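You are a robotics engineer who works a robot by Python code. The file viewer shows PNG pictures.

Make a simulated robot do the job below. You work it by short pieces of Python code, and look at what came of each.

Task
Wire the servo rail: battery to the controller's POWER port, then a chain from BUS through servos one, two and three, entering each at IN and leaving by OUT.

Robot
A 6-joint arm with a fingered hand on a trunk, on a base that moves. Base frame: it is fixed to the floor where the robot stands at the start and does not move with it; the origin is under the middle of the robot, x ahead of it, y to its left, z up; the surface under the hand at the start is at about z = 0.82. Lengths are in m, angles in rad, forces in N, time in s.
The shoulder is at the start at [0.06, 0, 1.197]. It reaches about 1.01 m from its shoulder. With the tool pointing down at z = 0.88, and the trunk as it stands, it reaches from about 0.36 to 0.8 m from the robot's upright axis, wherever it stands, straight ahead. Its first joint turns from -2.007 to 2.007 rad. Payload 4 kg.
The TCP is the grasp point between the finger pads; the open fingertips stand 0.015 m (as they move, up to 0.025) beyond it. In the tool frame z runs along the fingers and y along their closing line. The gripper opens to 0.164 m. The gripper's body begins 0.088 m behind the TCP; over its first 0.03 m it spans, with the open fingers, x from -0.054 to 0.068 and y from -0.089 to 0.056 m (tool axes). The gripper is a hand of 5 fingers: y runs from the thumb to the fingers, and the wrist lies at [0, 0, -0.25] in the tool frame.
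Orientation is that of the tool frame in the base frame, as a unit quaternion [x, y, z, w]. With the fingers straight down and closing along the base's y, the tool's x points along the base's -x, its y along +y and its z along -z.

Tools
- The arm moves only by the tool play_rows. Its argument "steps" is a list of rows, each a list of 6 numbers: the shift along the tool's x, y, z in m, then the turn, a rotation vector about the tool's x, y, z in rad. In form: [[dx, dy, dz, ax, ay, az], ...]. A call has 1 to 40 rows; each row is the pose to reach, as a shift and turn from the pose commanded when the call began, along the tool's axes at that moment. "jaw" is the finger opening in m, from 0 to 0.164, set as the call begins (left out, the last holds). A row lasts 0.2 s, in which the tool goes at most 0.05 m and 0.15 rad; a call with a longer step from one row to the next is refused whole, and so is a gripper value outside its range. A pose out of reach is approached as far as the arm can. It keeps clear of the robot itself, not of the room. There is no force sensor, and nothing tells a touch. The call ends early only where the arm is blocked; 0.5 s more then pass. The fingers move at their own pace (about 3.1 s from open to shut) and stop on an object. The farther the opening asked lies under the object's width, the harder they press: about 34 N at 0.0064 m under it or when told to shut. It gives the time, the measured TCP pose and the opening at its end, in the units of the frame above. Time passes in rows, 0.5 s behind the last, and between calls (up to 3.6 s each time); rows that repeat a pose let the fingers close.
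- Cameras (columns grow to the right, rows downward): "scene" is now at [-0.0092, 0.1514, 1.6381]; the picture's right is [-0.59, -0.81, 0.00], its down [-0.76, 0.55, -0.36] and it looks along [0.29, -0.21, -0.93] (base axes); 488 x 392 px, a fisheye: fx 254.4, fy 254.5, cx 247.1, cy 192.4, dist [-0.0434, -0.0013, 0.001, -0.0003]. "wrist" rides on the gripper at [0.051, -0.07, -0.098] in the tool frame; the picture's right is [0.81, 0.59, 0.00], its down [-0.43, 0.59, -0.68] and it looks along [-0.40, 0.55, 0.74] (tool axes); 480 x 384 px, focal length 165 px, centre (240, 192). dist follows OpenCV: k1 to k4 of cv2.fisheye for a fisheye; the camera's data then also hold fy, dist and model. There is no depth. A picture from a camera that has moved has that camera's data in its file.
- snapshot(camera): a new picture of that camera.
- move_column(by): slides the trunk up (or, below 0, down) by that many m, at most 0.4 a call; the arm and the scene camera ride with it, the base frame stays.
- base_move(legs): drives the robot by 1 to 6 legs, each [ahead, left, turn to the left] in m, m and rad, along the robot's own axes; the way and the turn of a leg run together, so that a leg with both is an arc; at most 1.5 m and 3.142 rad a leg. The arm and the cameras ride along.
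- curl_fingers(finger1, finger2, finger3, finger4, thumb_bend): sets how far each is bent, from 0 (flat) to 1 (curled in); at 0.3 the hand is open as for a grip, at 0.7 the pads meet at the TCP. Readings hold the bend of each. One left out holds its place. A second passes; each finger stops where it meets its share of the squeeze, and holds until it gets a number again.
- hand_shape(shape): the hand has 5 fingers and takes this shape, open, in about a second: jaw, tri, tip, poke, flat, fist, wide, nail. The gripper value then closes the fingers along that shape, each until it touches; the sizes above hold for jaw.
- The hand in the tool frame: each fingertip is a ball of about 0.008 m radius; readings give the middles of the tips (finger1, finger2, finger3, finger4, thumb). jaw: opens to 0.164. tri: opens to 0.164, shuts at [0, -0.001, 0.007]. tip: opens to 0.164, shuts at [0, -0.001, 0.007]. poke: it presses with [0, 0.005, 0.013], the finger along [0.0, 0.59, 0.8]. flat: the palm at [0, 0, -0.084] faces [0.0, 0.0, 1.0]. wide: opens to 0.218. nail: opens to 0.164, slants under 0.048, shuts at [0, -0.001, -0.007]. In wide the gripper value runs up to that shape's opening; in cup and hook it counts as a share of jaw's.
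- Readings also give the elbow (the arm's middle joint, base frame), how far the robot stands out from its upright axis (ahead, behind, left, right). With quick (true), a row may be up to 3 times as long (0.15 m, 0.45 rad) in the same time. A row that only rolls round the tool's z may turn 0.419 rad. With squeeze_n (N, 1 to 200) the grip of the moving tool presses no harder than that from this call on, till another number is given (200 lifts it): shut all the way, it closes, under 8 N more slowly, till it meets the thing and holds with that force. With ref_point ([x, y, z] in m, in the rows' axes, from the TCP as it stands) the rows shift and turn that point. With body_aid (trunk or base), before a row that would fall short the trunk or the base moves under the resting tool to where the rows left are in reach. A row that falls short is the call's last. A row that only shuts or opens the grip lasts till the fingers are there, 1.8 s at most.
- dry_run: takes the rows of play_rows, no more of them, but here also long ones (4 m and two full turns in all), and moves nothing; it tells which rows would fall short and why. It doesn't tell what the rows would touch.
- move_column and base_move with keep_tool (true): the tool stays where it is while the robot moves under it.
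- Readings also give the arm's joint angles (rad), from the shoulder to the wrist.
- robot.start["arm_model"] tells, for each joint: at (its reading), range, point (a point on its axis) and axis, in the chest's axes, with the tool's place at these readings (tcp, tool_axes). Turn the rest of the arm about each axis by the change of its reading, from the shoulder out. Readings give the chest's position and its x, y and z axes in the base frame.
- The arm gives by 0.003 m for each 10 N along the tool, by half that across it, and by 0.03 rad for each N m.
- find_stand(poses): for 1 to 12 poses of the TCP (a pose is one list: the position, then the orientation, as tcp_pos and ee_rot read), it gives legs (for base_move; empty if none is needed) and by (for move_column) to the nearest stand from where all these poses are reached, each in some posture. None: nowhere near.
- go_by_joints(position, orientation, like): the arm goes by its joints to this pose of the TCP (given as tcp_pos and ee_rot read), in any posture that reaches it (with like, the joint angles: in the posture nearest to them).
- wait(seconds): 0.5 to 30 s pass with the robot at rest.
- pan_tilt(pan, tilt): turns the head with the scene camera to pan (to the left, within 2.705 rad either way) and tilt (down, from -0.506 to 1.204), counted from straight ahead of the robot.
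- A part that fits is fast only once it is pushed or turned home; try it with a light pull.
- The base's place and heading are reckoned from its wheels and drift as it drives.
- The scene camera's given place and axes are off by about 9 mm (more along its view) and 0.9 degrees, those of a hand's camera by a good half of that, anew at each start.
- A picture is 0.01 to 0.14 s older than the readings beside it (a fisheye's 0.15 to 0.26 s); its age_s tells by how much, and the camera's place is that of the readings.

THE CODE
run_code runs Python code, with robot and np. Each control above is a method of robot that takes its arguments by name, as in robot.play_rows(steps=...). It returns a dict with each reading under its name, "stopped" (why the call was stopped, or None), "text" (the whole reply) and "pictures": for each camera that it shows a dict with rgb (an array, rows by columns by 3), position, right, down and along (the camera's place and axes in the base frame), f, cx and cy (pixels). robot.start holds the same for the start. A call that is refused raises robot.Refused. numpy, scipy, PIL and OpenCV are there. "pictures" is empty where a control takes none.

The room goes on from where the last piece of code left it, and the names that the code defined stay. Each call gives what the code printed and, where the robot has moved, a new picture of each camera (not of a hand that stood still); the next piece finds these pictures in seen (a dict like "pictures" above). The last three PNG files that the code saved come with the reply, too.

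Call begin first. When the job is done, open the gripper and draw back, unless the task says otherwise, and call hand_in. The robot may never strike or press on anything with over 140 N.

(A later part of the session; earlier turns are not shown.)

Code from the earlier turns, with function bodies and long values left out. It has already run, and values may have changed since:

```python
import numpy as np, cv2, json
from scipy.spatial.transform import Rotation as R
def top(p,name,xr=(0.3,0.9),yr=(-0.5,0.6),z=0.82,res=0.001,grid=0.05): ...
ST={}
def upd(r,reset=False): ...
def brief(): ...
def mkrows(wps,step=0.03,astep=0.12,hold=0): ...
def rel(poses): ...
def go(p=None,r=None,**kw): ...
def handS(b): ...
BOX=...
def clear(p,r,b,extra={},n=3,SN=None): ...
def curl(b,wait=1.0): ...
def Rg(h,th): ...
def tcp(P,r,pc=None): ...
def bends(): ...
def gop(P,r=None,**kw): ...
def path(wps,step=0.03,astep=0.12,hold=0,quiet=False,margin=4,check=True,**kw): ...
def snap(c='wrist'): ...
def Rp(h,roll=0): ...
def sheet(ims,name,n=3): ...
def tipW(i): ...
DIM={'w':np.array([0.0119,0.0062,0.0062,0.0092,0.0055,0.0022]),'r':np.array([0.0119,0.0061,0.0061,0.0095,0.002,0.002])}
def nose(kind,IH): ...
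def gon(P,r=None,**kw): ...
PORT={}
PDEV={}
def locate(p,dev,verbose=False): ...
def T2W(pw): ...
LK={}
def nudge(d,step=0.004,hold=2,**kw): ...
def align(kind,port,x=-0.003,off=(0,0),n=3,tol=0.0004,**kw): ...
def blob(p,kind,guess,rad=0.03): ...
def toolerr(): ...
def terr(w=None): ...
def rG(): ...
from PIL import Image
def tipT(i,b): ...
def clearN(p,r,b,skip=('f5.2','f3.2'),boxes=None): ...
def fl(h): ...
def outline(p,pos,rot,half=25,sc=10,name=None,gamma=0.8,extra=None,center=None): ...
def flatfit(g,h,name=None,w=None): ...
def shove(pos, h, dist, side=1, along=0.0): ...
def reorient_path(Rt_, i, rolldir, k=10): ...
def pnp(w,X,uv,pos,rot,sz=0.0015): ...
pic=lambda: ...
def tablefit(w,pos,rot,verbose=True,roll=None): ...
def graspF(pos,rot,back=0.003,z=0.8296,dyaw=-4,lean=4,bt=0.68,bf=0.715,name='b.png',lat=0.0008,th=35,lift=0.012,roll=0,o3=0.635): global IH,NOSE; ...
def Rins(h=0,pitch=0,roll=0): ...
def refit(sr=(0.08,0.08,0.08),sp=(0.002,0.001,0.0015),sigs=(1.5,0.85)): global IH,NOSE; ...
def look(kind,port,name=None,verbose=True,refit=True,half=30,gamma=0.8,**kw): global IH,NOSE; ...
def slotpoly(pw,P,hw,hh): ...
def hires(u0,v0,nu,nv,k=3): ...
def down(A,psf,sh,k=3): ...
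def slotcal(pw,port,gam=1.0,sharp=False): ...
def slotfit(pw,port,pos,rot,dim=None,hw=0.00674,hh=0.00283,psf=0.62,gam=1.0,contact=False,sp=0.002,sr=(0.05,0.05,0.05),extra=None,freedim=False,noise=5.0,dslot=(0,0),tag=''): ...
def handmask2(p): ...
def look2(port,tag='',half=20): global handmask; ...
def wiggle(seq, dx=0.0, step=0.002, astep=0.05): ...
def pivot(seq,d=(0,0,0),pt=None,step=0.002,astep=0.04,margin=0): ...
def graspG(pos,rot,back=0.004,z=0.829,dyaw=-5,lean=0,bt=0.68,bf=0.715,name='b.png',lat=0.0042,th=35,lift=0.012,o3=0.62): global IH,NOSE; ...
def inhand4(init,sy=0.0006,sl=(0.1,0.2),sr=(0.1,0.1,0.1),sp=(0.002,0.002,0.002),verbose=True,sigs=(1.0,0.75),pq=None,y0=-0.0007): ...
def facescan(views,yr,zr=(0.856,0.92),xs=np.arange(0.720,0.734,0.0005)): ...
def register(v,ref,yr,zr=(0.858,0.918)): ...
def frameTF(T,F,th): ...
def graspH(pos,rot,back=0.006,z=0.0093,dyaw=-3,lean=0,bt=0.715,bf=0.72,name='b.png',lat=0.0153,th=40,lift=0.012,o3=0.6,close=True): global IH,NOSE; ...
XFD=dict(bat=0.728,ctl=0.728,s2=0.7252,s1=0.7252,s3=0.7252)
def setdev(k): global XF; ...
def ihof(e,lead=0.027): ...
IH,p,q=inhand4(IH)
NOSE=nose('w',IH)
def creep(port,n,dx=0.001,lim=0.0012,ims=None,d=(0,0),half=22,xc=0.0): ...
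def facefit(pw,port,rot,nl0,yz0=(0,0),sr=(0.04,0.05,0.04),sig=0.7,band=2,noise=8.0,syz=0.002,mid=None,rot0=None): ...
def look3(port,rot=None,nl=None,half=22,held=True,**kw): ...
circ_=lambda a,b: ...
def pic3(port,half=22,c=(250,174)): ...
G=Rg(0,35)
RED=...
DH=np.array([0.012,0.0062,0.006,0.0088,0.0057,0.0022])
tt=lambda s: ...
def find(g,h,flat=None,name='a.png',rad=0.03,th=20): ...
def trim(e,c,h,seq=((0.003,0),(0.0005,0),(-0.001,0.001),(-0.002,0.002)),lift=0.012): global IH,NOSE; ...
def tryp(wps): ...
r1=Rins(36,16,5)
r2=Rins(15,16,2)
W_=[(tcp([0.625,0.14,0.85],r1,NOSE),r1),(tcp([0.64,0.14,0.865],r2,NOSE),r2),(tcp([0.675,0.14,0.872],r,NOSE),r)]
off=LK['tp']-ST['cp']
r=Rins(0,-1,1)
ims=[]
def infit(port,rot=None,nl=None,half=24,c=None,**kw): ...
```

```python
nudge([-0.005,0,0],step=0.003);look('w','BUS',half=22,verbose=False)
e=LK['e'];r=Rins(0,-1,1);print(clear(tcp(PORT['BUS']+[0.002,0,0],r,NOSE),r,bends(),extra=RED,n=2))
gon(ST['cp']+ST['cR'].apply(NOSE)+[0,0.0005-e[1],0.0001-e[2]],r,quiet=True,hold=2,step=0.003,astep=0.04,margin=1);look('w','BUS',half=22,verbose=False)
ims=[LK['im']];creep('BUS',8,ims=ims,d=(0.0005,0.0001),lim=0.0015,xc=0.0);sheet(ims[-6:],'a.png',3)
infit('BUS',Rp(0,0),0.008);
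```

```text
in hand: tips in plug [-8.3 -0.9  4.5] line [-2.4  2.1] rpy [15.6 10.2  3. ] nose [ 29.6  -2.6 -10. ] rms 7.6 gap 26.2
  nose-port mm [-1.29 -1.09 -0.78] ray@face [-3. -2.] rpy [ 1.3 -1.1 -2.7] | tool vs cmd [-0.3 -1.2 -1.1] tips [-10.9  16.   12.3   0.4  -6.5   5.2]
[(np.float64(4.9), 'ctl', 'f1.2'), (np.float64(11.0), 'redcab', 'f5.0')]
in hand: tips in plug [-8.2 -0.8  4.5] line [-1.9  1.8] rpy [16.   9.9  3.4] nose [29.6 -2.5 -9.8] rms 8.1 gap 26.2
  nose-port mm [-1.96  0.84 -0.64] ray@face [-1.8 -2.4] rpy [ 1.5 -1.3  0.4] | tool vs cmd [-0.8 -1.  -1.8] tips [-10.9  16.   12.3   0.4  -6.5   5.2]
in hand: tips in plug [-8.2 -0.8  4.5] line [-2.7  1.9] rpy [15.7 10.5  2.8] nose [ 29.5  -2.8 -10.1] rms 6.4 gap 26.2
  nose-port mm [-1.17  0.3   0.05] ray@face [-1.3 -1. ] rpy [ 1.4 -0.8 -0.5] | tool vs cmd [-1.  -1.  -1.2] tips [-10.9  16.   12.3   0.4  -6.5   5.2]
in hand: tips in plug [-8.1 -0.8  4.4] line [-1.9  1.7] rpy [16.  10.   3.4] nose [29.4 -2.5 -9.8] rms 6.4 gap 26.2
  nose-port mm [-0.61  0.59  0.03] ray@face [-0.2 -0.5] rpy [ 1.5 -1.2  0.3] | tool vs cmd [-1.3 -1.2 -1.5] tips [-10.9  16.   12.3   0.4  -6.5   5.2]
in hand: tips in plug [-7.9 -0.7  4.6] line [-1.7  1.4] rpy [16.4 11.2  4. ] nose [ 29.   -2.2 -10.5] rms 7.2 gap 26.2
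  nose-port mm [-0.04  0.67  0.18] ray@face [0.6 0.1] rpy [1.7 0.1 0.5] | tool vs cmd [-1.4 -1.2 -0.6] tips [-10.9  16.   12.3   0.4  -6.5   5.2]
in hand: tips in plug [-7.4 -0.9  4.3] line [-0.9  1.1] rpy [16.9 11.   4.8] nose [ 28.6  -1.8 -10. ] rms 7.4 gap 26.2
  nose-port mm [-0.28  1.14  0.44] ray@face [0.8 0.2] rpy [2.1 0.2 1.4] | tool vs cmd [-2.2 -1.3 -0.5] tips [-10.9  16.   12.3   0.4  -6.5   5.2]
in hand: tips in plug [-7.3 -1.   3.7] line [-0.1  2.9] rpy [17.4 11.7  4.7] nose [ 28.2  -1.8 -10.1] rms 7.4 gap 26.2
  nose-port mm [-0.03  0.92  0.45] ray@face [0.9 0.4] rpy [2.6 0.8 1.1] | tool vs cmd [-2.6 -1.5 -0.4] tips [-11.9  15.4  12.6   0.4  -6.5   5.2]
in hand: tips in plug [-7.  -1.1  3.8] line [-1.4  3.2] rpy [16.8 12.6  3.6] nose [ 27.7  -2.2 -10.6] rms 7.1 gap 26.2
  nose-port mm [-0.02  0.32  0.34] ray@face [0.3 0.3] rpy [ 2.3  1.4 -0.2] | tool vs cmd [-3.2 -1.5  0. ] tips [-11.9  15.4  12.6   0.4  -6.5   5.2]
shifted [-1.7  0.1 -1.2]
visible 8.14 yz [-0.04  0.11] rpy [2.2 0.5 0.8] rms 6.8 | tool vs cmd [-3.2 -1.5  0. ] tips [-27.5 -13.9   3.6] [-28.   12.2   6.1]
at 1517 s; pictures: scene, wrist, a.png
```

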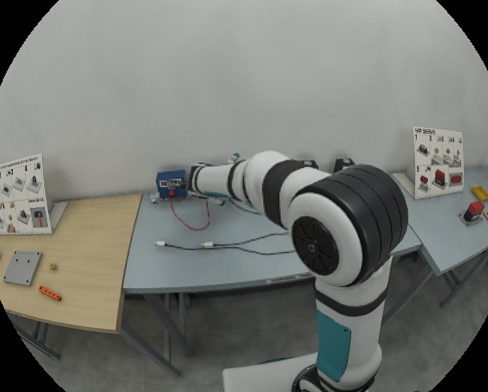

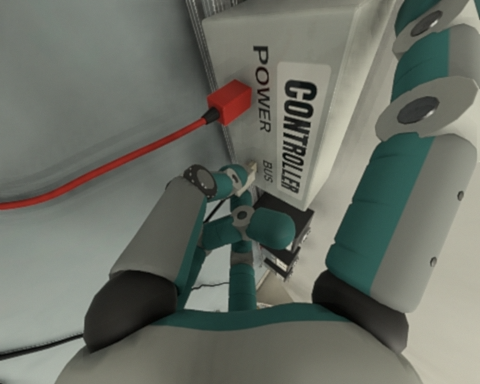

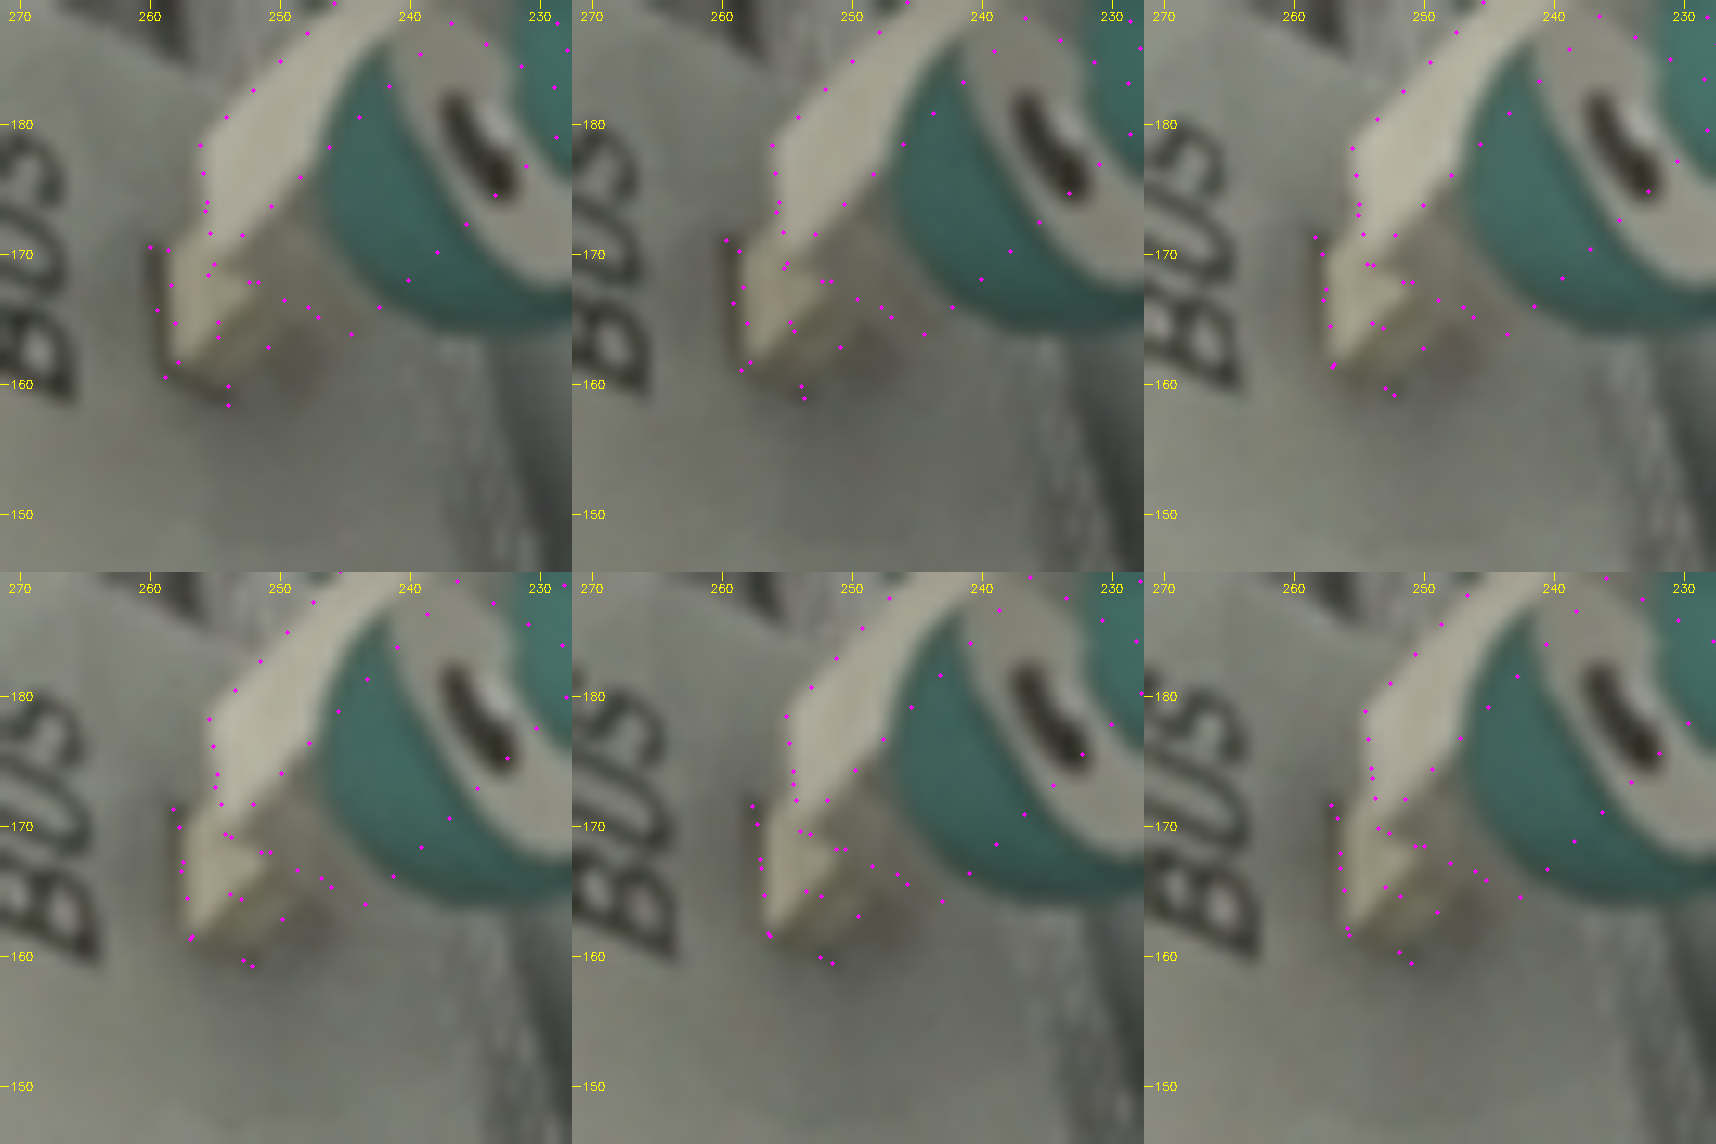

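```python
ims=[]
def lk(tag):
    print(tag,end=' ');infit('BUS',syz=0.002,half=18,c=(252,170));ims.append(LK['im'])
lk('start');nudge([-0.0026,0,-0.0006]);lk('eased')
nudge([0,0.0022,0]);lk('left');nudge([0,-0.0044,0]);lk('right');nudge([0,0.0022,0.002]);lk('up');nudge([0,0,-0.002]);lk('mid')
sheet(ims,'a.png',3)
```

```text
start visible 8.15 yz [-0.02  0.08] rpy [2.1 0.8 1.2] rms 6.9 | tool vs cmd [-3.2 -1.5  0. ] tips [-27.5 -13.9   3.6] [-28.   12.2   6.1]
eased visible 8.47 yz [-0.13  0.02] rpy [ 1.8 -1.9 -1.3] rms 7.5 | tool vs cmd [-1.5 -1.4 -1.1] tips [-28.1 -13.6   2.3] [-28.8  12.3   4.3]
left visible 8.45 yz [-0.04 -0.11] rpy [ 3.8 -2.6 -4.1] rms 8.2 | tool vs cmd [-1.4 -1.5 -1.1] tips [-27.8 -11.    2.1] [-28.8  14.5   4.3]
right visible 8.83 yz [ 0.08 -0.04] rpy [ 3.3 -1.8  1.1] rms 7.5 | tool vs cmd [-1.7  0.2 -1.4] tips [-28.1 -13.7   1.9] [-29.1  11.7   4.1]
up visible 8.82 yz [0.05 0.04] rpy [3.2 1.2 0.4] rms 7.8 | tool vs cmd [-1.7 -1.4 -1.5] tips [-28.1 -13.1   3.8] [-29.1  12.4   6. ]
mid visible 8.55 yz [0.15 0.06] rpy [ 3.3 -2.6 -0.9] rms 8.0 | tool vs cmd [-1.5 -1.2 -1.4] tips [-27.8 -12.9   1.9] [-28.9  12.6   4.1]
at 1521 s; pictures: scene, wrist, a.png
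```

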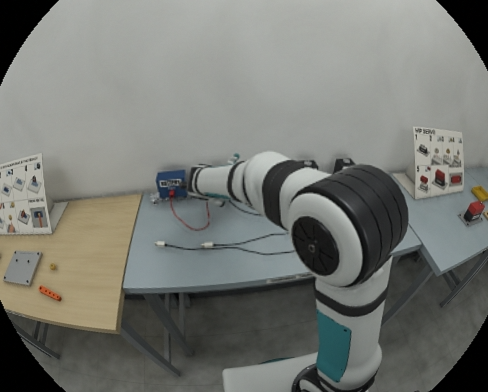

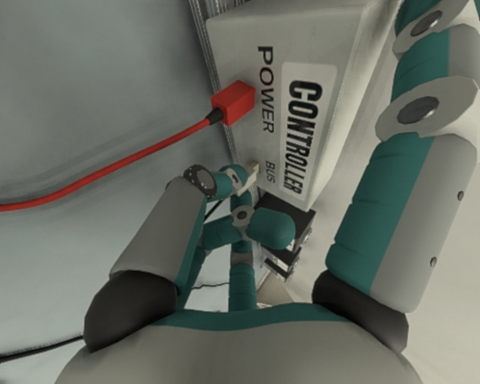

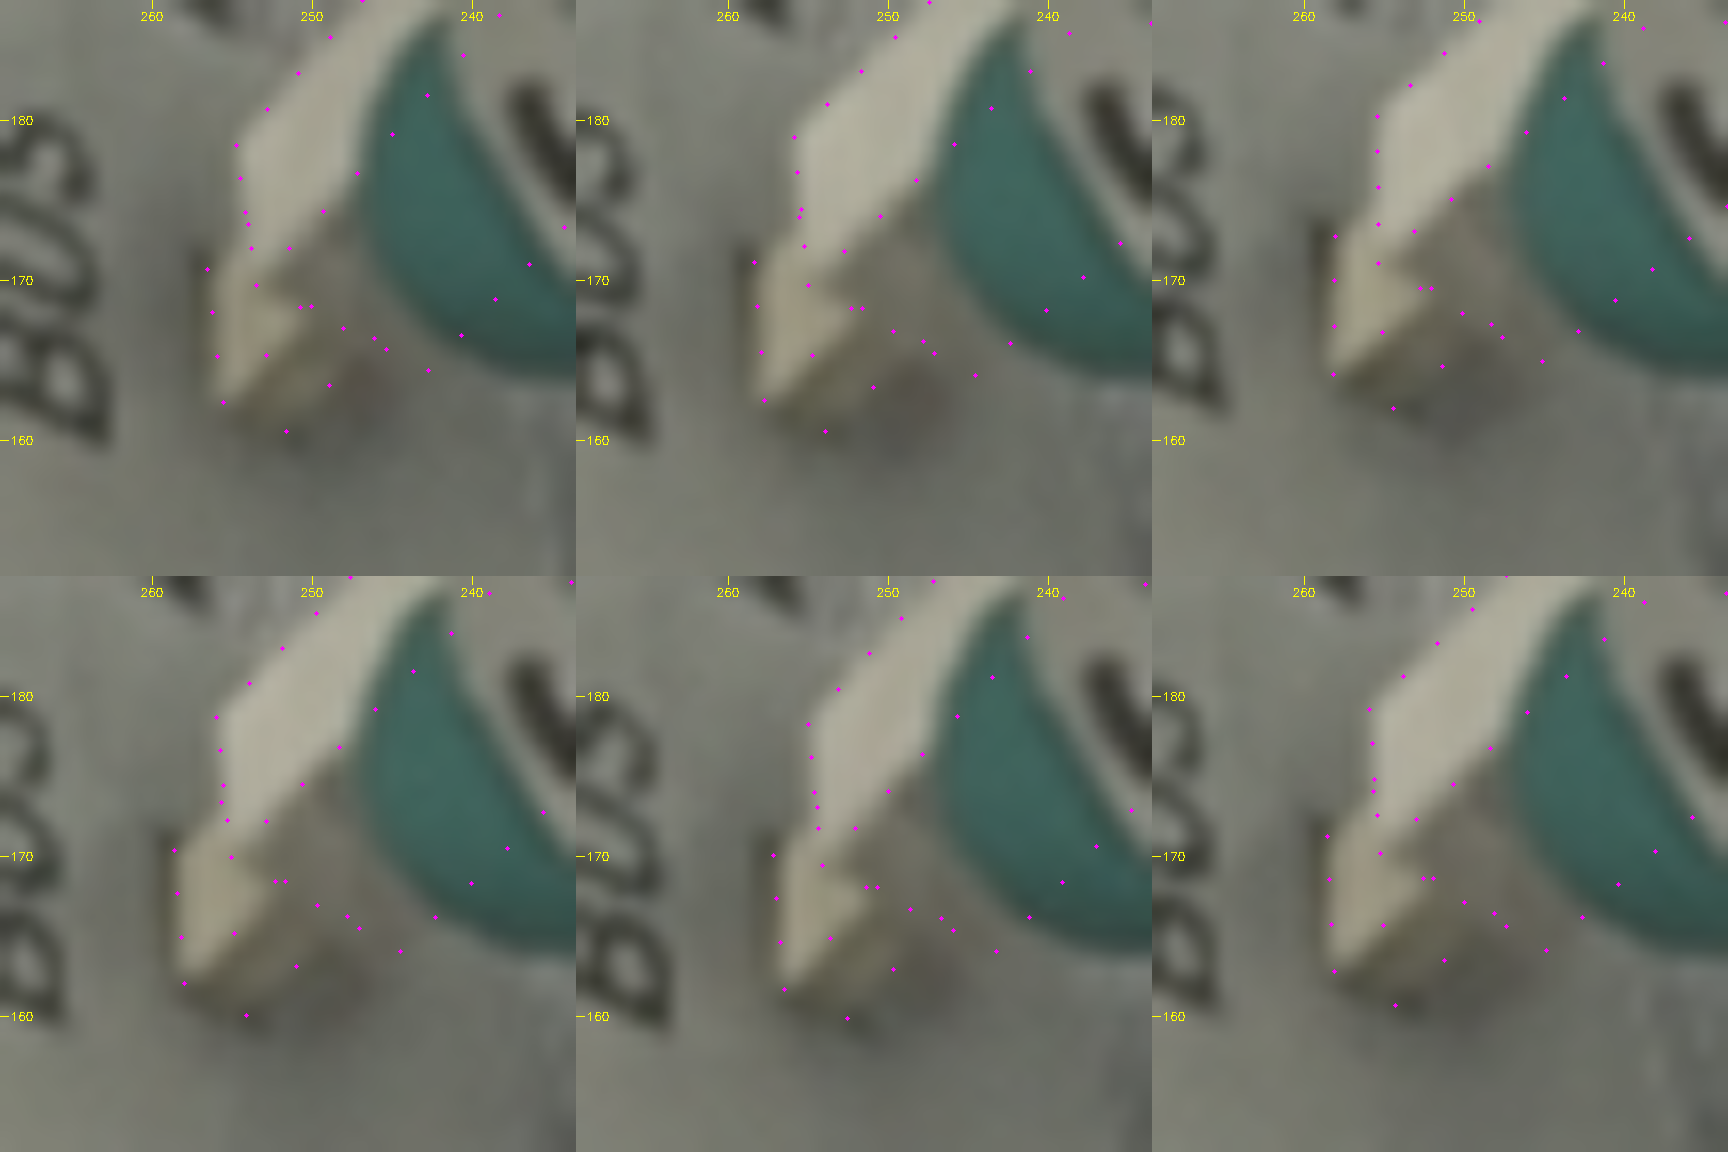

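```python
ims=[]
nudge([0.0032,0.0002,0.0002]);infit('BUS');ims.append(LK['im']);te=toolerr()+[0.002,0,0]
curl([None,None,0.605,None,0.66],0)
rear=PORT['BUS']+[-0.0318-0.0125,0,0];rB=Rg(0,37)
print([(float(x[0]),x[1],x[2]) for x in clear(tcp(rear+[0.012,0,0],rB),rB,[0,0,0.7,1,0.7],extra=RED,n=3)])
path([(ST['cp']+[-0.010,0,0],ST['cR']),(tcp(rear-te,rB),rB)],step=0.006,astep=0.09,hold=2,quiet=True,margin=0,check=False)
infit('BUS',sr=(0.05,0.2,0.2));ims.append(LK['im']);sheet(ims,'a.png',2)
```

```text
visible 8.39 yz [-0.    0.14] rpy [ 3.5 -1.9 -2.9] rms 8.8 | tool vs cmd [-2.8 -0.9 -1. ] tips [-27.1 -12.    1.5] [-26.9  13.1   4.6]
[(11.5, 'ctl', 'f1.2'), (26.6, 'redboot', 'f5.1'), (27.7, 'redcab', 'f5.1')]
visible 20.86 yz [ 0.73 -0.51] rpy [-23.7  26.  -28.8] rms 8.2 | tool vs cmd [-1.1 -0.8 -1.2] tips [-48.1 -26.3  -3. ] [-45.   17.   -0.7]
at 1525 s; pictures: scene, wrist, a.png
```

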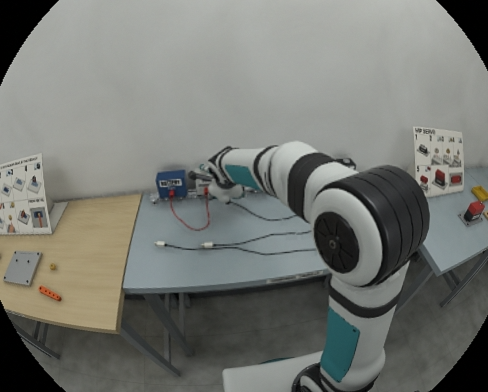

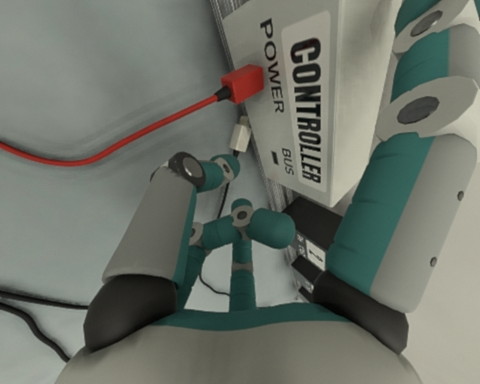

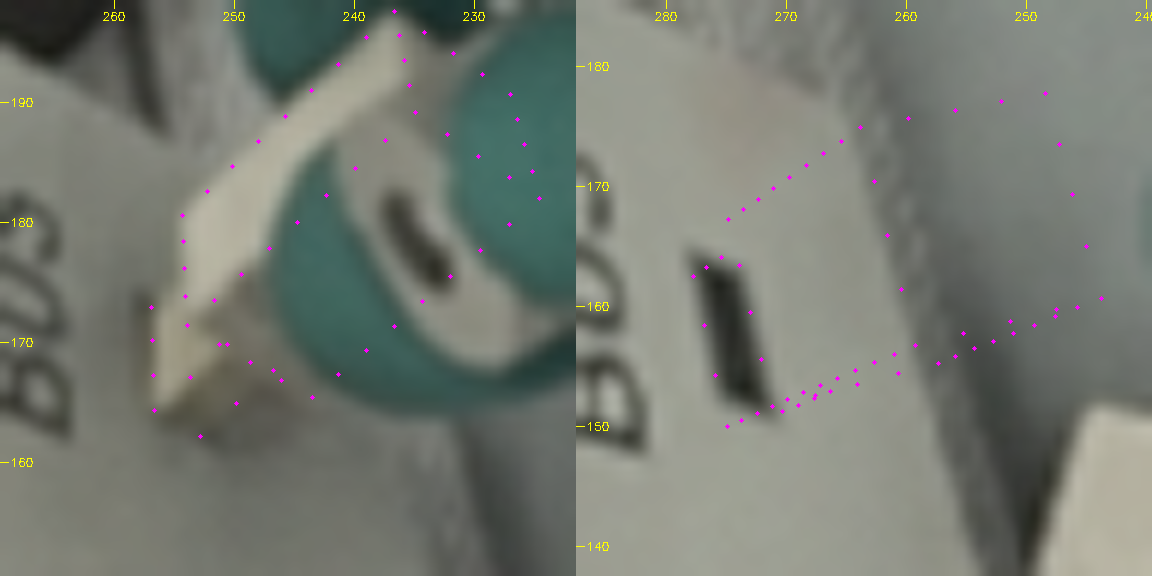

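```python
go(ST['cp']+[-0.05,0,0.03],step=0.012,quiet=True)
gop([0.60,0.10,0.90],Rg(20,20),quiet=True,hold=3);w=snap()
top(w,'a.png',xr=(0.46,0.74),yr=(-0.12,0.28),z=0.824,res=0.0004,grid=0.02);
```

```text
at 1528 s; pictures: scene, wrist, a.png
```

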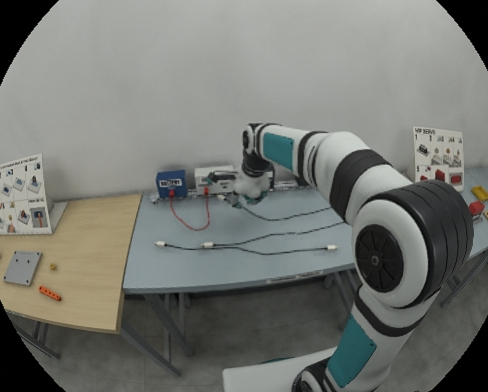

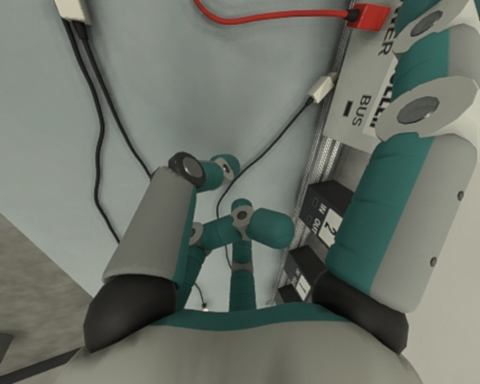

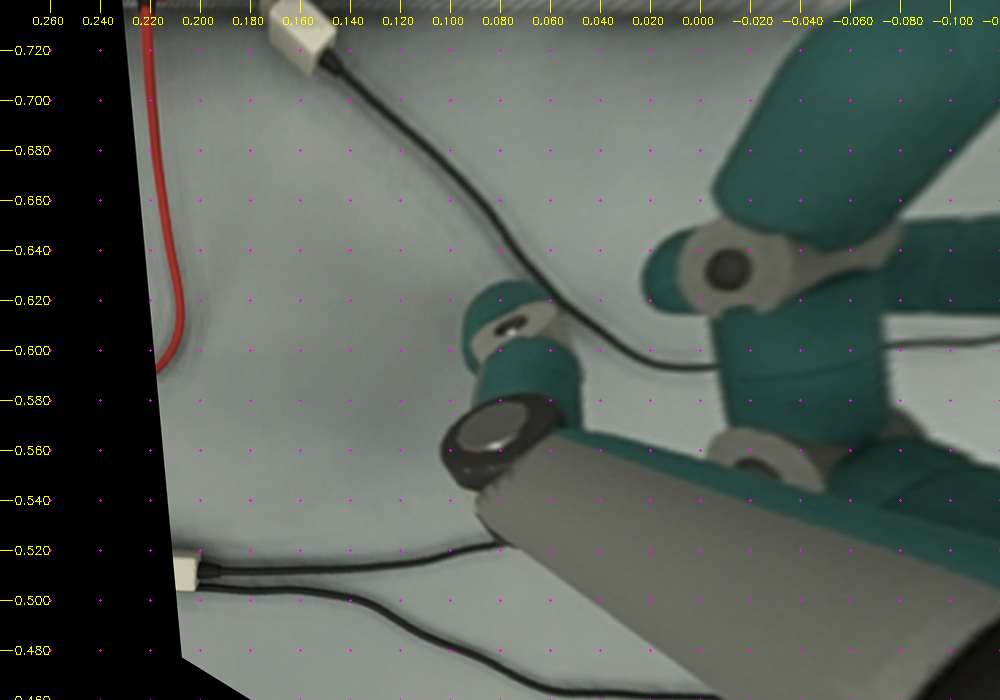

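```python
BOX['rail'][0][0]=0.733
mid=np.array([-0.0073,0.0045,0.0088])
for port in ('BUS','2IN','2OUT'):
  for e in [(25,8,-2),(29,8,-2),(29,15,-2)]:
    ih=G.inv()*R.from_euler('xyz',e,degrees=True);N=mid+ih.apply([0.034,0.001,-0.0035]);r=Rp(0,90)*ih.inv();P=PORT[port].copy();P[2]=0.869;o=[]
    for b2 in (0,0.2,0.35,0.45,0.5,0.55,0.6,0.64):
        b=[0.01,b2,0.645,1,0.715];c=[x for x in clearN(tcp(P+[0.003,0,0],r,N),r,b) if x[2][:2]=='f2'];o.append(float(c[0][0]) if c else 99)
    print(port,e,o,[x for x in clearN(tcp(P,r,N),r,b) if x[2][:2]=='f3'][:1])
curl([None,None,0.62,None,0.5],0.5);t3=np.array(ST['r']['fingertips'][2]);r=R.from_rotvec(np.radians(8)*fl(30)[0])*Rg(30,8)
A=np.array([0.648,0.078,0.8305]);print(clear(tcp(A,r,t3),r,bends()))
```

```text
BUS (25, 8, -2) [-17.0, -6.5, -1.0, 4.7, 0.4, -4.0, 2.6, 6.8] [(np.float64(7.6), 'table', 'f3.0')]
BUS (29, 8, -2) [-17.4, -6.5, 2.5, 7.5, 0.7, -4.0, 2.6, 6.8] [(np.float64(11.0), 'table', 'f3.0')]
BUS (29, 15, -2) [-18.9, -6.1, 5.6, 10.2, 4.1, 0.1, 5.3, 8.9] [(np.float64(8.4), 'table', 'f3.0')]
2IN (25, 8, -2) [-6.1, -4.6, -1.0, -7.8, -10.4, -3.8, 2.9, 7.1] [(np.float64(7.6), 'table', 'f3.0')]
2IN (29, 8, -2) [0.9, 0.9, 3.3, -7.3, -10.4, -3.8, 2.9, 7.1] [(np.float64(11.0), 'table', 'f3.0')]
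2IN (29, 15, -2) [4.3, 4.2, 6.1, -3.4, -6.2, -0.3, 5.6, 9.2] [(np.float64(8.4), 'table', 'f3.0')]
2OUT (25, 8, -2) [-12.3, -4.6, -1.0, 4.7, 8.7, 11.5, 7.6, 8.0] [(np.float64(7.6), 'table', 'f3.0')]
2OUT (29, 8, -2) [-12.5, -0.3, 3.3, 7.9, 11.2, 11.6, 7.6, 7.9] [(np.float64(11.0), 'table', 'f3.0')]
2OUT (29, 15, -2) [-13.6, -0.2, 6.1, 10.7, 14.6, 15.1, 10.8, 10.5] [(np.float64(8.4), 'table', 'f3.0')]
[(np.float64(0.8), 'rail', 'f2.2'), (np.float64(2.8), 'table', 'f3.2'), (np.float64(18.3), 'ctl', 'f2.2')]
at 1529 s; pictures: scene, wrist
```

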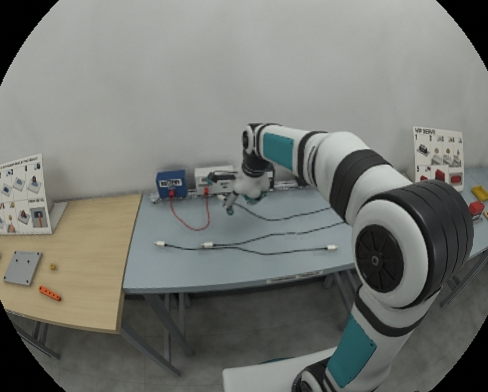

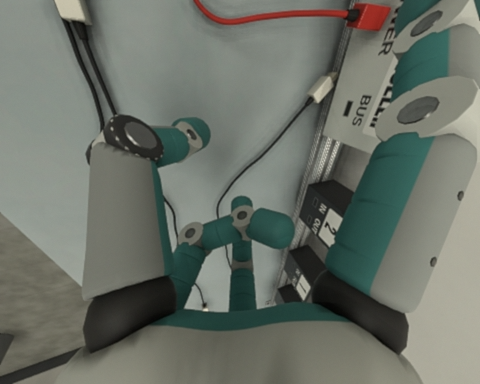

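```python
def drag(A,Bp,h=30,th=22,z=0.8308):
    curl([None,None,0.62,None,0.5],0);t3=tipT(2,0.62);r=R.from_rotvec(np.radians(8)*fl(h)[0])*Rg(h,th)
    go(tcp([*A,z+0.02],r,t3),r,quiet=True,hold=2);e=terr()
    go(tcp(np.r_[A,z]-e,r,t3),r,quiet=True,step=0.005,hold=1,margin=-2);print(tipW(2))
    for P in Bp: go(tcp(np.r_[P,z]-e,r,t3),r,quiet=True,step=0.008,margin=-2)
    print(tipW(2));nudge([0,0,0.03],step=0.01,margin=-3)
drag([0.6415,0.0735],[[0.555,0.045]])
gop([0.58,0.07,0.90],Rg(20,20),quiet=True,hold=3);w=snap()
top(w,'a.png',xr=(0.46,0.74),yr=(-0.12,0.28),z=0.824,res=0.0004,grid=0.02);
```

```text
[0.6449 0.075  0.8313]
[0.5586 0.0461 0.8309]
at 1537 s; pictures: scene, wrist, a.png
```

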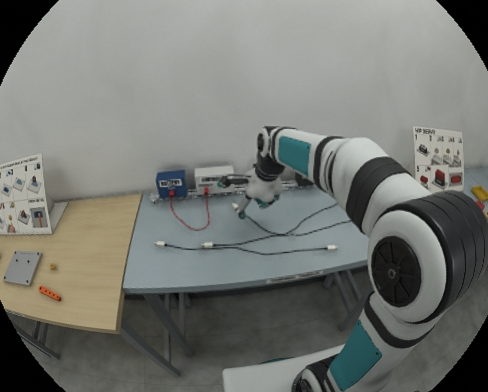

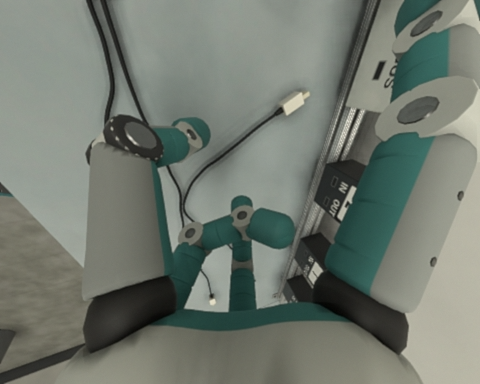

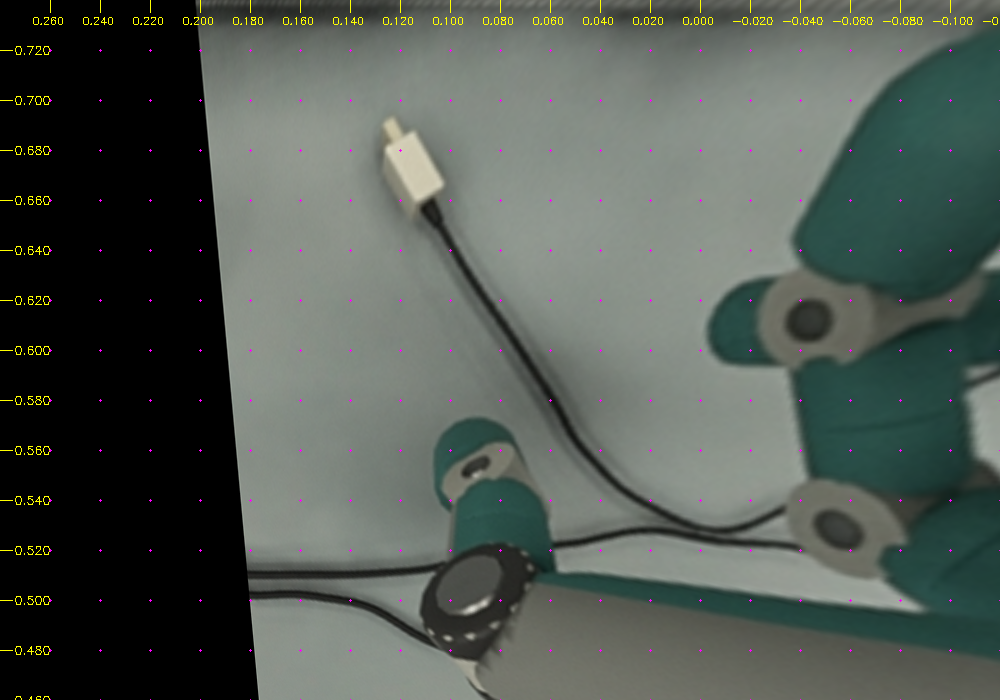

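```python
curl([None,0.61,None,None,None],1.0);print(ST['r']['bend'])
pos,rot=find(np.array([0.670,0.116]),28,th=28)
graspH(pos,rot,back=0.0108,th=39,dyaw=1,z=0.0093,lift=0.008)
```

```text
[0.09, 0.61, 0.62, 1.0, 0.5]
[(0.233, False), (0.234, False), (0.234, False), (0.437, True), (0.438, True), (0.438, True)]
on edge [0.6649 0.1167 0.8274] 30.3
clear [(np.float64(8.5), 'table', 'f5.1'), (np.float64(38.4), 'ctl', 'f2.1')]
track err [ 0.6622 -1.742  -2.6653] [-0.2037 -1.2063 -1.8931]
err [-0.5857  0.1832  0.9063] tips [-10.6  16.1   9.7] [-10.7 -18.2   9.6] [0.09, 0.61, 0.6, 1.0, 0.71] 34.3
corr tips [-11.6  17.   10.5] [-10.9 -16.2  10.2] [0.09, 0.61, 0.6, 1.0, 0.71] 33.2
plug moved [ 1.0826 -1.3612 -0.3915]
tips [-11.4  19.4   9.9] [ -8.3 -10.3   9.6] [0.09, 0.61, 0.63, 1.0, 0.67] 29.8
closed [0.6632 0.1217 0.8271] [-4.6  1.9 31.2]
in hand: tips in plug [-12.6  -1.7   3.1] line [-9.7  4.9] rpy [ -4.    7.8 -18.3] nose [ 33.3 -14.7  -8.6] rms 7.4 gap 25.1
in hand: tips in plug [-13.2  -1.3   3.6] line [-9.7  5. ] rpy [ -4.1   7.8 -18.4] nose [ 33.6 -15.3  -9.2] rms 7.4 gap 25.1
[0.09, 0.61, 0.63, 1.0, 0.7] [-10.9  15.6   8.1   0.3  -6.8   9.5]
at 1551 s; pictures: scene, wrist, a.png, b.png
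```

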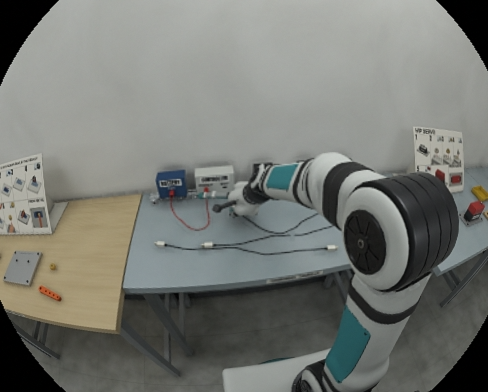

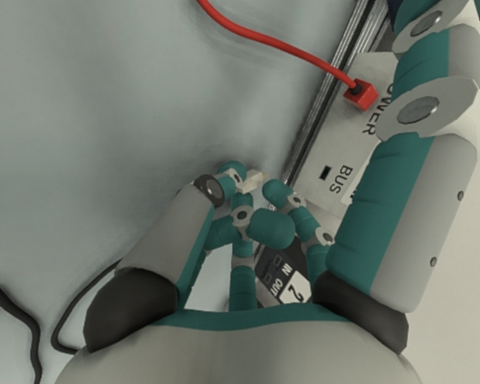

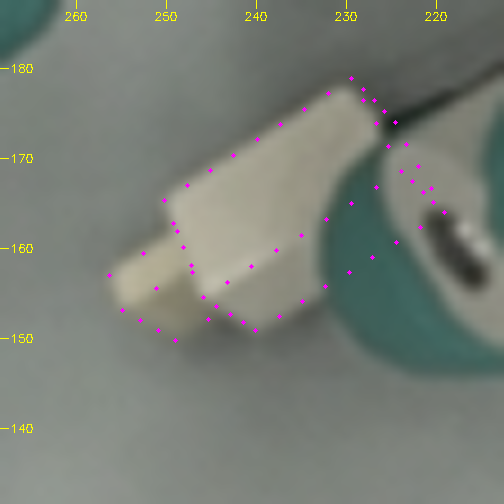

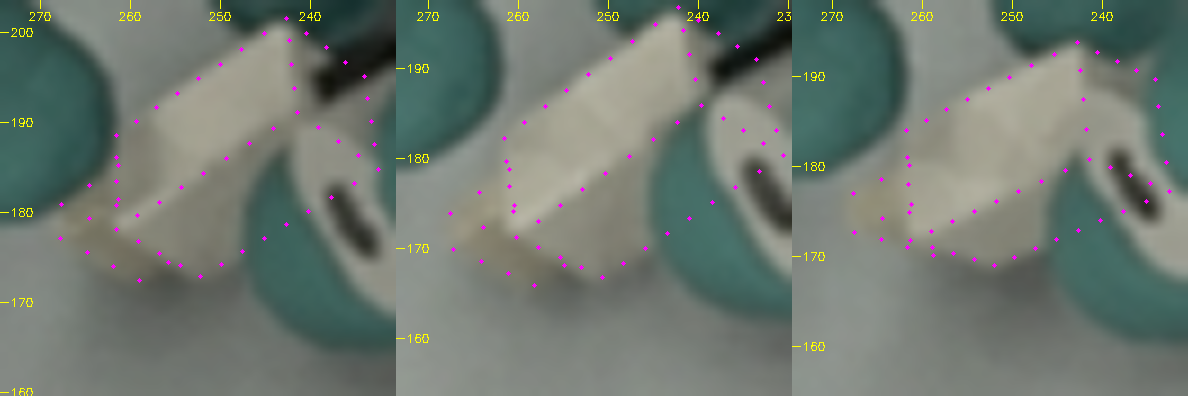

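```python
ims=[]
for i in range(3):
    upd(robot.wait(seconds=2));IH,p,q=inhand4(IH,sl=(0.3,0.3));ims.append(outline(q,*IH,22,9));print(ST['r']['bend'],(q['tips'][[1,2,4]].ravel()*1000).round(1))
sheet(ims,'a.png',3)
```

```text
in hand: tips in plug [-13.3  -1.2   3.6] line [-12.5   5.9] rpy [ -3.9   8.2 -19. ] nose [ 33.9 -16.2  -9.9] rms 6.9 gap 26.0
[0.09, 0.61, 0.63, 1.0, 0.7] [ 14.8  22.7   6.9 -11.   16.6   9.2   0.3  -6.8   9.5]
in hand: tips in plug [-13.1  -1.5   3.6] line [-12.9   6.3] rpy [ -4.4   8.1 -19.4] nose [ 33.7 -16.1  -9.8] rms 7.7 gap 26.0
[0.09, 0.61, 0.63, 1.0, 0.7] [ 14.8  22.7   6.9 -11.   16.6   9.2   0.3  -6.8   9.5]
in hand: tips in plug [-13.4  -1.3   3.7] line [-13.    5.9] rpy [ -3.9   8.4 -19.4] nose [ 34.  -16.4 -10. ] rms 7.6 gap 26.0
[0.09, 0.61, 0.63, 1.0, 0.7] [ 14.8  22.7   6.9 -11.   16.6   9.2   0.3  -6.8   9.5]
at 1557 s; pictures: scene, wrist, a.png
```

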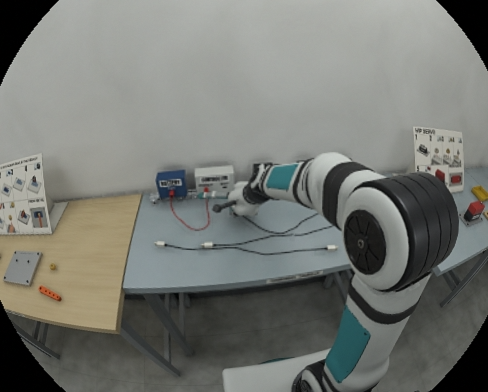

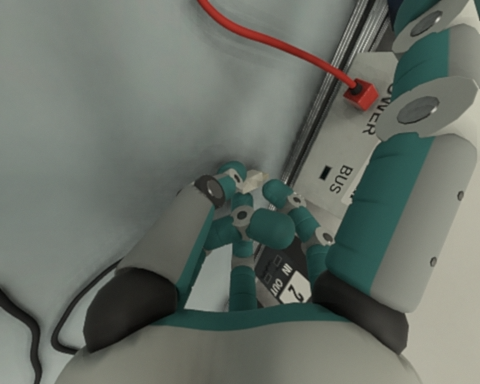

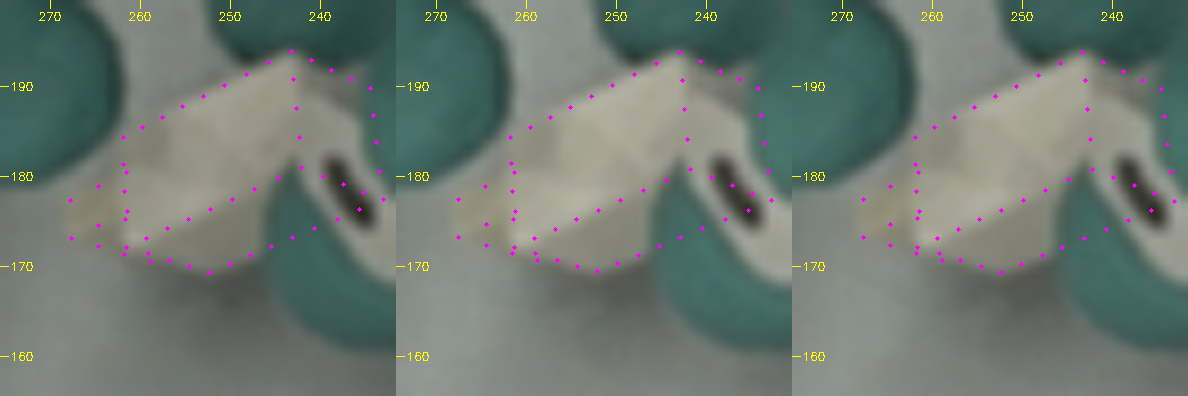

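```python
ims=[]
for b in (0.715,0.735):
    curl([None,None,None,None,b],0.5)
    for k in range(2): IH,p,q=inhand4(IH,sl=(0.3,0.3),sr=(0.2,0.15,0.15),sigs=(1.5,0.8),verbose=k==1)
    ims.append(outline(q,*IH,22,9));print(ST['r']['bend'],(q['tips'][[2,4]].ravel()*1000).round(1))
sheet(ims,'a.png',3)
```

```text
in hand: tips in plug [-13.7   0.4  -3. ] line [-2.2  1.9] rpy [ 5.6 17.4 -3.8] nose [34.7 -8.4 -6.8] rms 7.2 gap 24.9
[0.09, 0.61, 0.65, 1.0, 0.71] [-10.3  15.3   7.9   0.5  -7.1   6.1]
in hand: tips in plug [-9.4 -0.1 -6.8] line [ 6.9 15.8] rpy [ 3.8 19.4 10.8] nose [30.9 -2.1 -1.7] rms 5.8 gap 21.3
[0.09, 0.61, 0.65, 1.0, 0.74] [-10.3  15.3   7.9   0.   -2.8   3.6]
at 1560 s; pictures: scene, wrist, a.png
```

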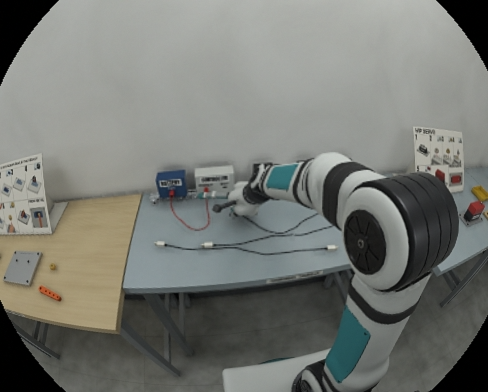

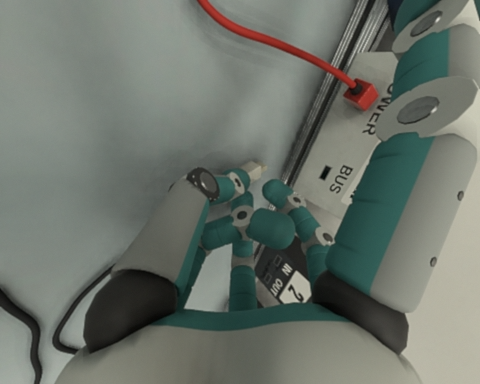

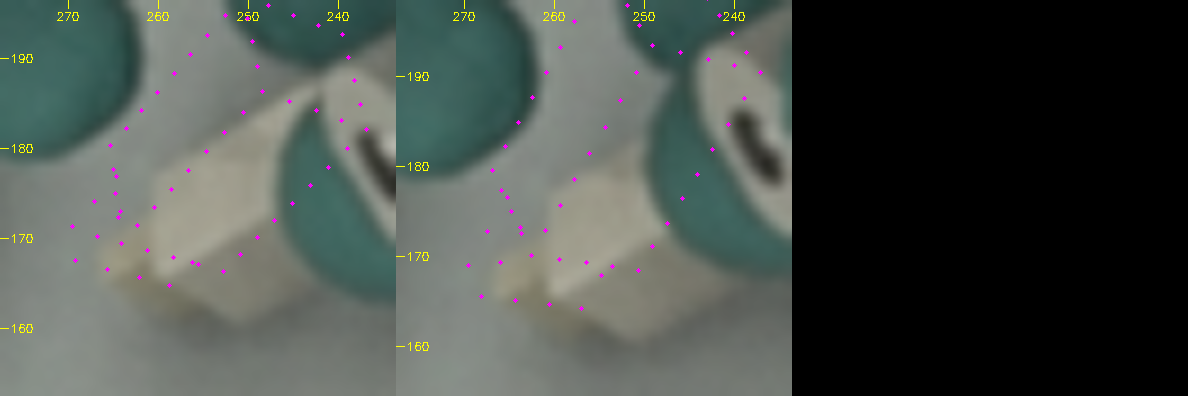

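```python
nudge([-0.004,0,0.012],margin=-5);w=snap();g=blob(w,'w',np.array([0.666,0.12,0.826]),0.03)
pos,rot=find(g,25,th=28,flat=False)
graspH(pos,rot,back=0.0102,th=37,dyaw=-1,lean=2,z=0.0100,lift=0.008)
```

```text
[(0.254, False), (0.254, False), (0.255, False)]
on edge [0.6665 0.126  0.8274] 29.0
clear [(np.float64(9.6), 'table', 'f5.1'), (np.float64(36.1), 'ctl', 'f2.1')]
track err [-1.7731 -3.2812 -0.5   ] [-0.6614 -1.4677 -0.3736]
err [ 0.6785  1.0415 -0.5743] tips [-9.  16.5 10.2] [-10.3 -17.   10.1] [0.09, 0.61, 0.6, 1.0, 0.71] 33.6
plug moved [-0.6789 -0.6591 -0.7414]
tips [-8.5 17.2 11.6] [-5.1 -7.9  9.4] [0.09, 0.61, 0.63, 1.0, 0.7] 25.4
closed [0.666  0.1332 0.8261] [-4.3  2.2 39.2]
in hand: tips in plug [-10.5  -1.1   3.2] line [8.2 2.8] rpy [20.5 -5.6 15.5] nose [30.6  5.6  0.9] rms 6.4 gap 25.7
in hand: tips in plug [-10.4  -1.5   3. ] line [8.6 2.6] rpy [20.6 -6.  15.8] nose [30.3  6.1  1.5] rms 6.3 gap 25.7
[0.09, 0.61, 0.63, 1.0, 0.67] [-9.9 14.1 12.4  0.1 -7.1  1.8]
at 1573 s; pictures: scene, wrist, a.png, b.png
```

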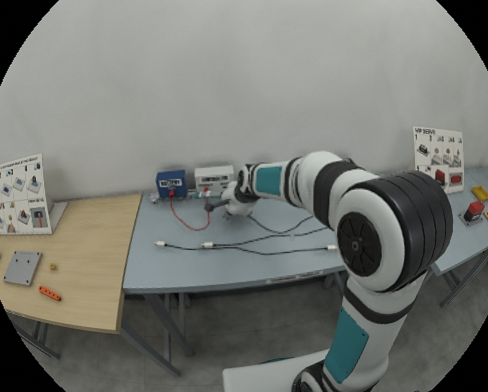

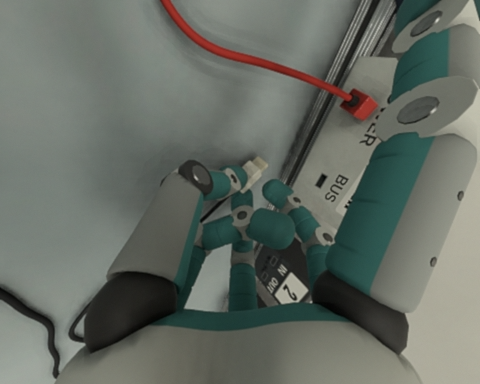

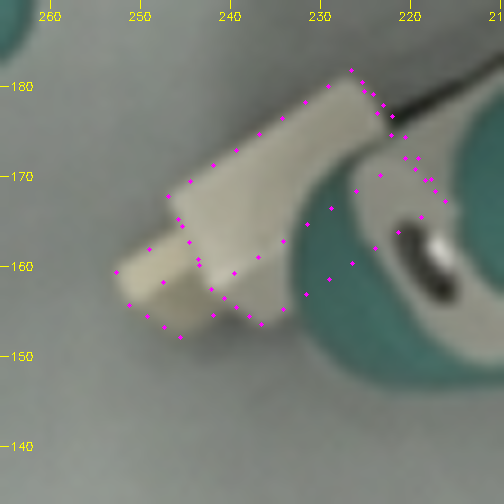

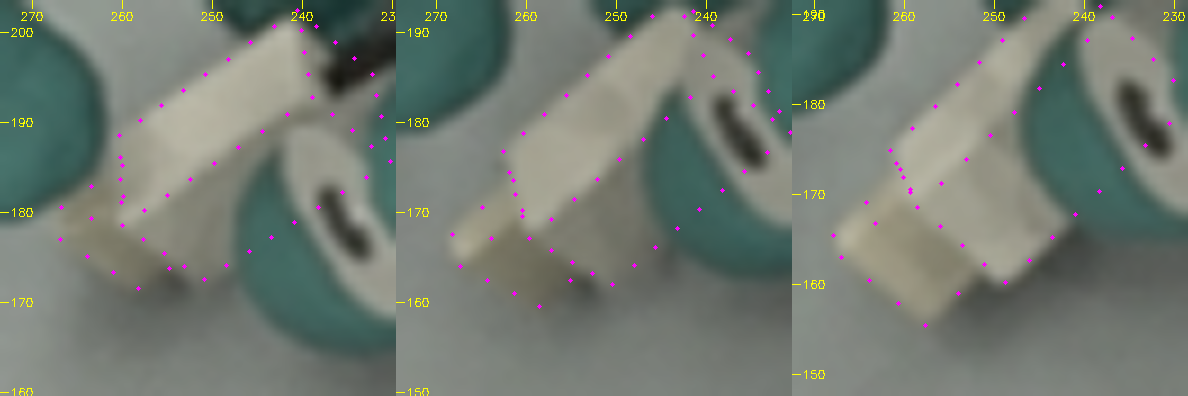

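```python
def chk(port,ih=None,d=0.003,n=4,b2=None,extra={}):
    ih=IH if ih is None else ih;r=Rp(0,90)*ih[1].inv();P=PORT[port].copy();P[0]=XFD[PDEV[port]];P[2]=0.869;b=bends()
    if b2 is not None: b[1]=b2
    S,N=handS(b);m=[i for i in range(len(N)) if N[i] not in('f5.2','f3.2')]
    return [(float(x[0]),x[1],x[2]) for x in clear(tcp(P+[d,0,0],r,nose('w',ih)),r,None,SN=(S[m],[N[i] for i in m]),n=n,extra=extra)]
def repitch(ih,a):
    t=np.array(ST['r']['fingertips']);m=(t[2]+t[4])/2;rr=R.from_rotvec(ih[1].apply([0,1,0])*np.radians(a));return (m+rr.apply(ih[0]-m),rr*ih[1])
upd(robot.wait(seconds=1));IH,p,q=inhand4(IH,sl=(0.3,0.3));print((q['tips'][[2,4]].ravel()*1000).round(1))
for a in (0,10,20): print(a,chk('BUS',repitch(IH,a),extra=RED),chk('BUS',repitch(IH,a),b2=0.65,n=2))
```

```text
in hand: tips in plug [-10.4  -1.5   3.5] line [9.9 1.1] rpy [20.9 -5.7 15.4] nose [30.9  5.   0.6] rms 6.5 gap 25.4
[-10.1  15.2  12.4   0.2  -5.9   2.8]
0 [(0.1, 'ctl', 'f2.2'), (0.2, 'wall', 'f1.2'), (7.7, 'rail', 'f2.1'), (13.4, 's2', 'f2.0')] [(0.2, 'wall', 'f1.2'), (4.0, 'ctl', 'f2.2')]
10 [(4.5, 'ctl', 'f2.2'), (8.2, 'wall', 'f1.2'), (13.6, 'rail', 'f2.2'), (16.2, 's2', 'f1.0')] [(7.5, 'ctl', 'f2.2'), (8.2, 'wall', 'f1.2')]
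20 [(8.3, 'ctl', 'f2.2'), (15.6, 's2', 'f1.0'), (17.0, 'rail', 'f2.2'), (18.8, 'wall', 'f1.2')] [(10.2, 'ctl', 'f2.2'), (15.6, 's2', 'f1.0')]
at 1574 s; pictures: scene, wrist
```

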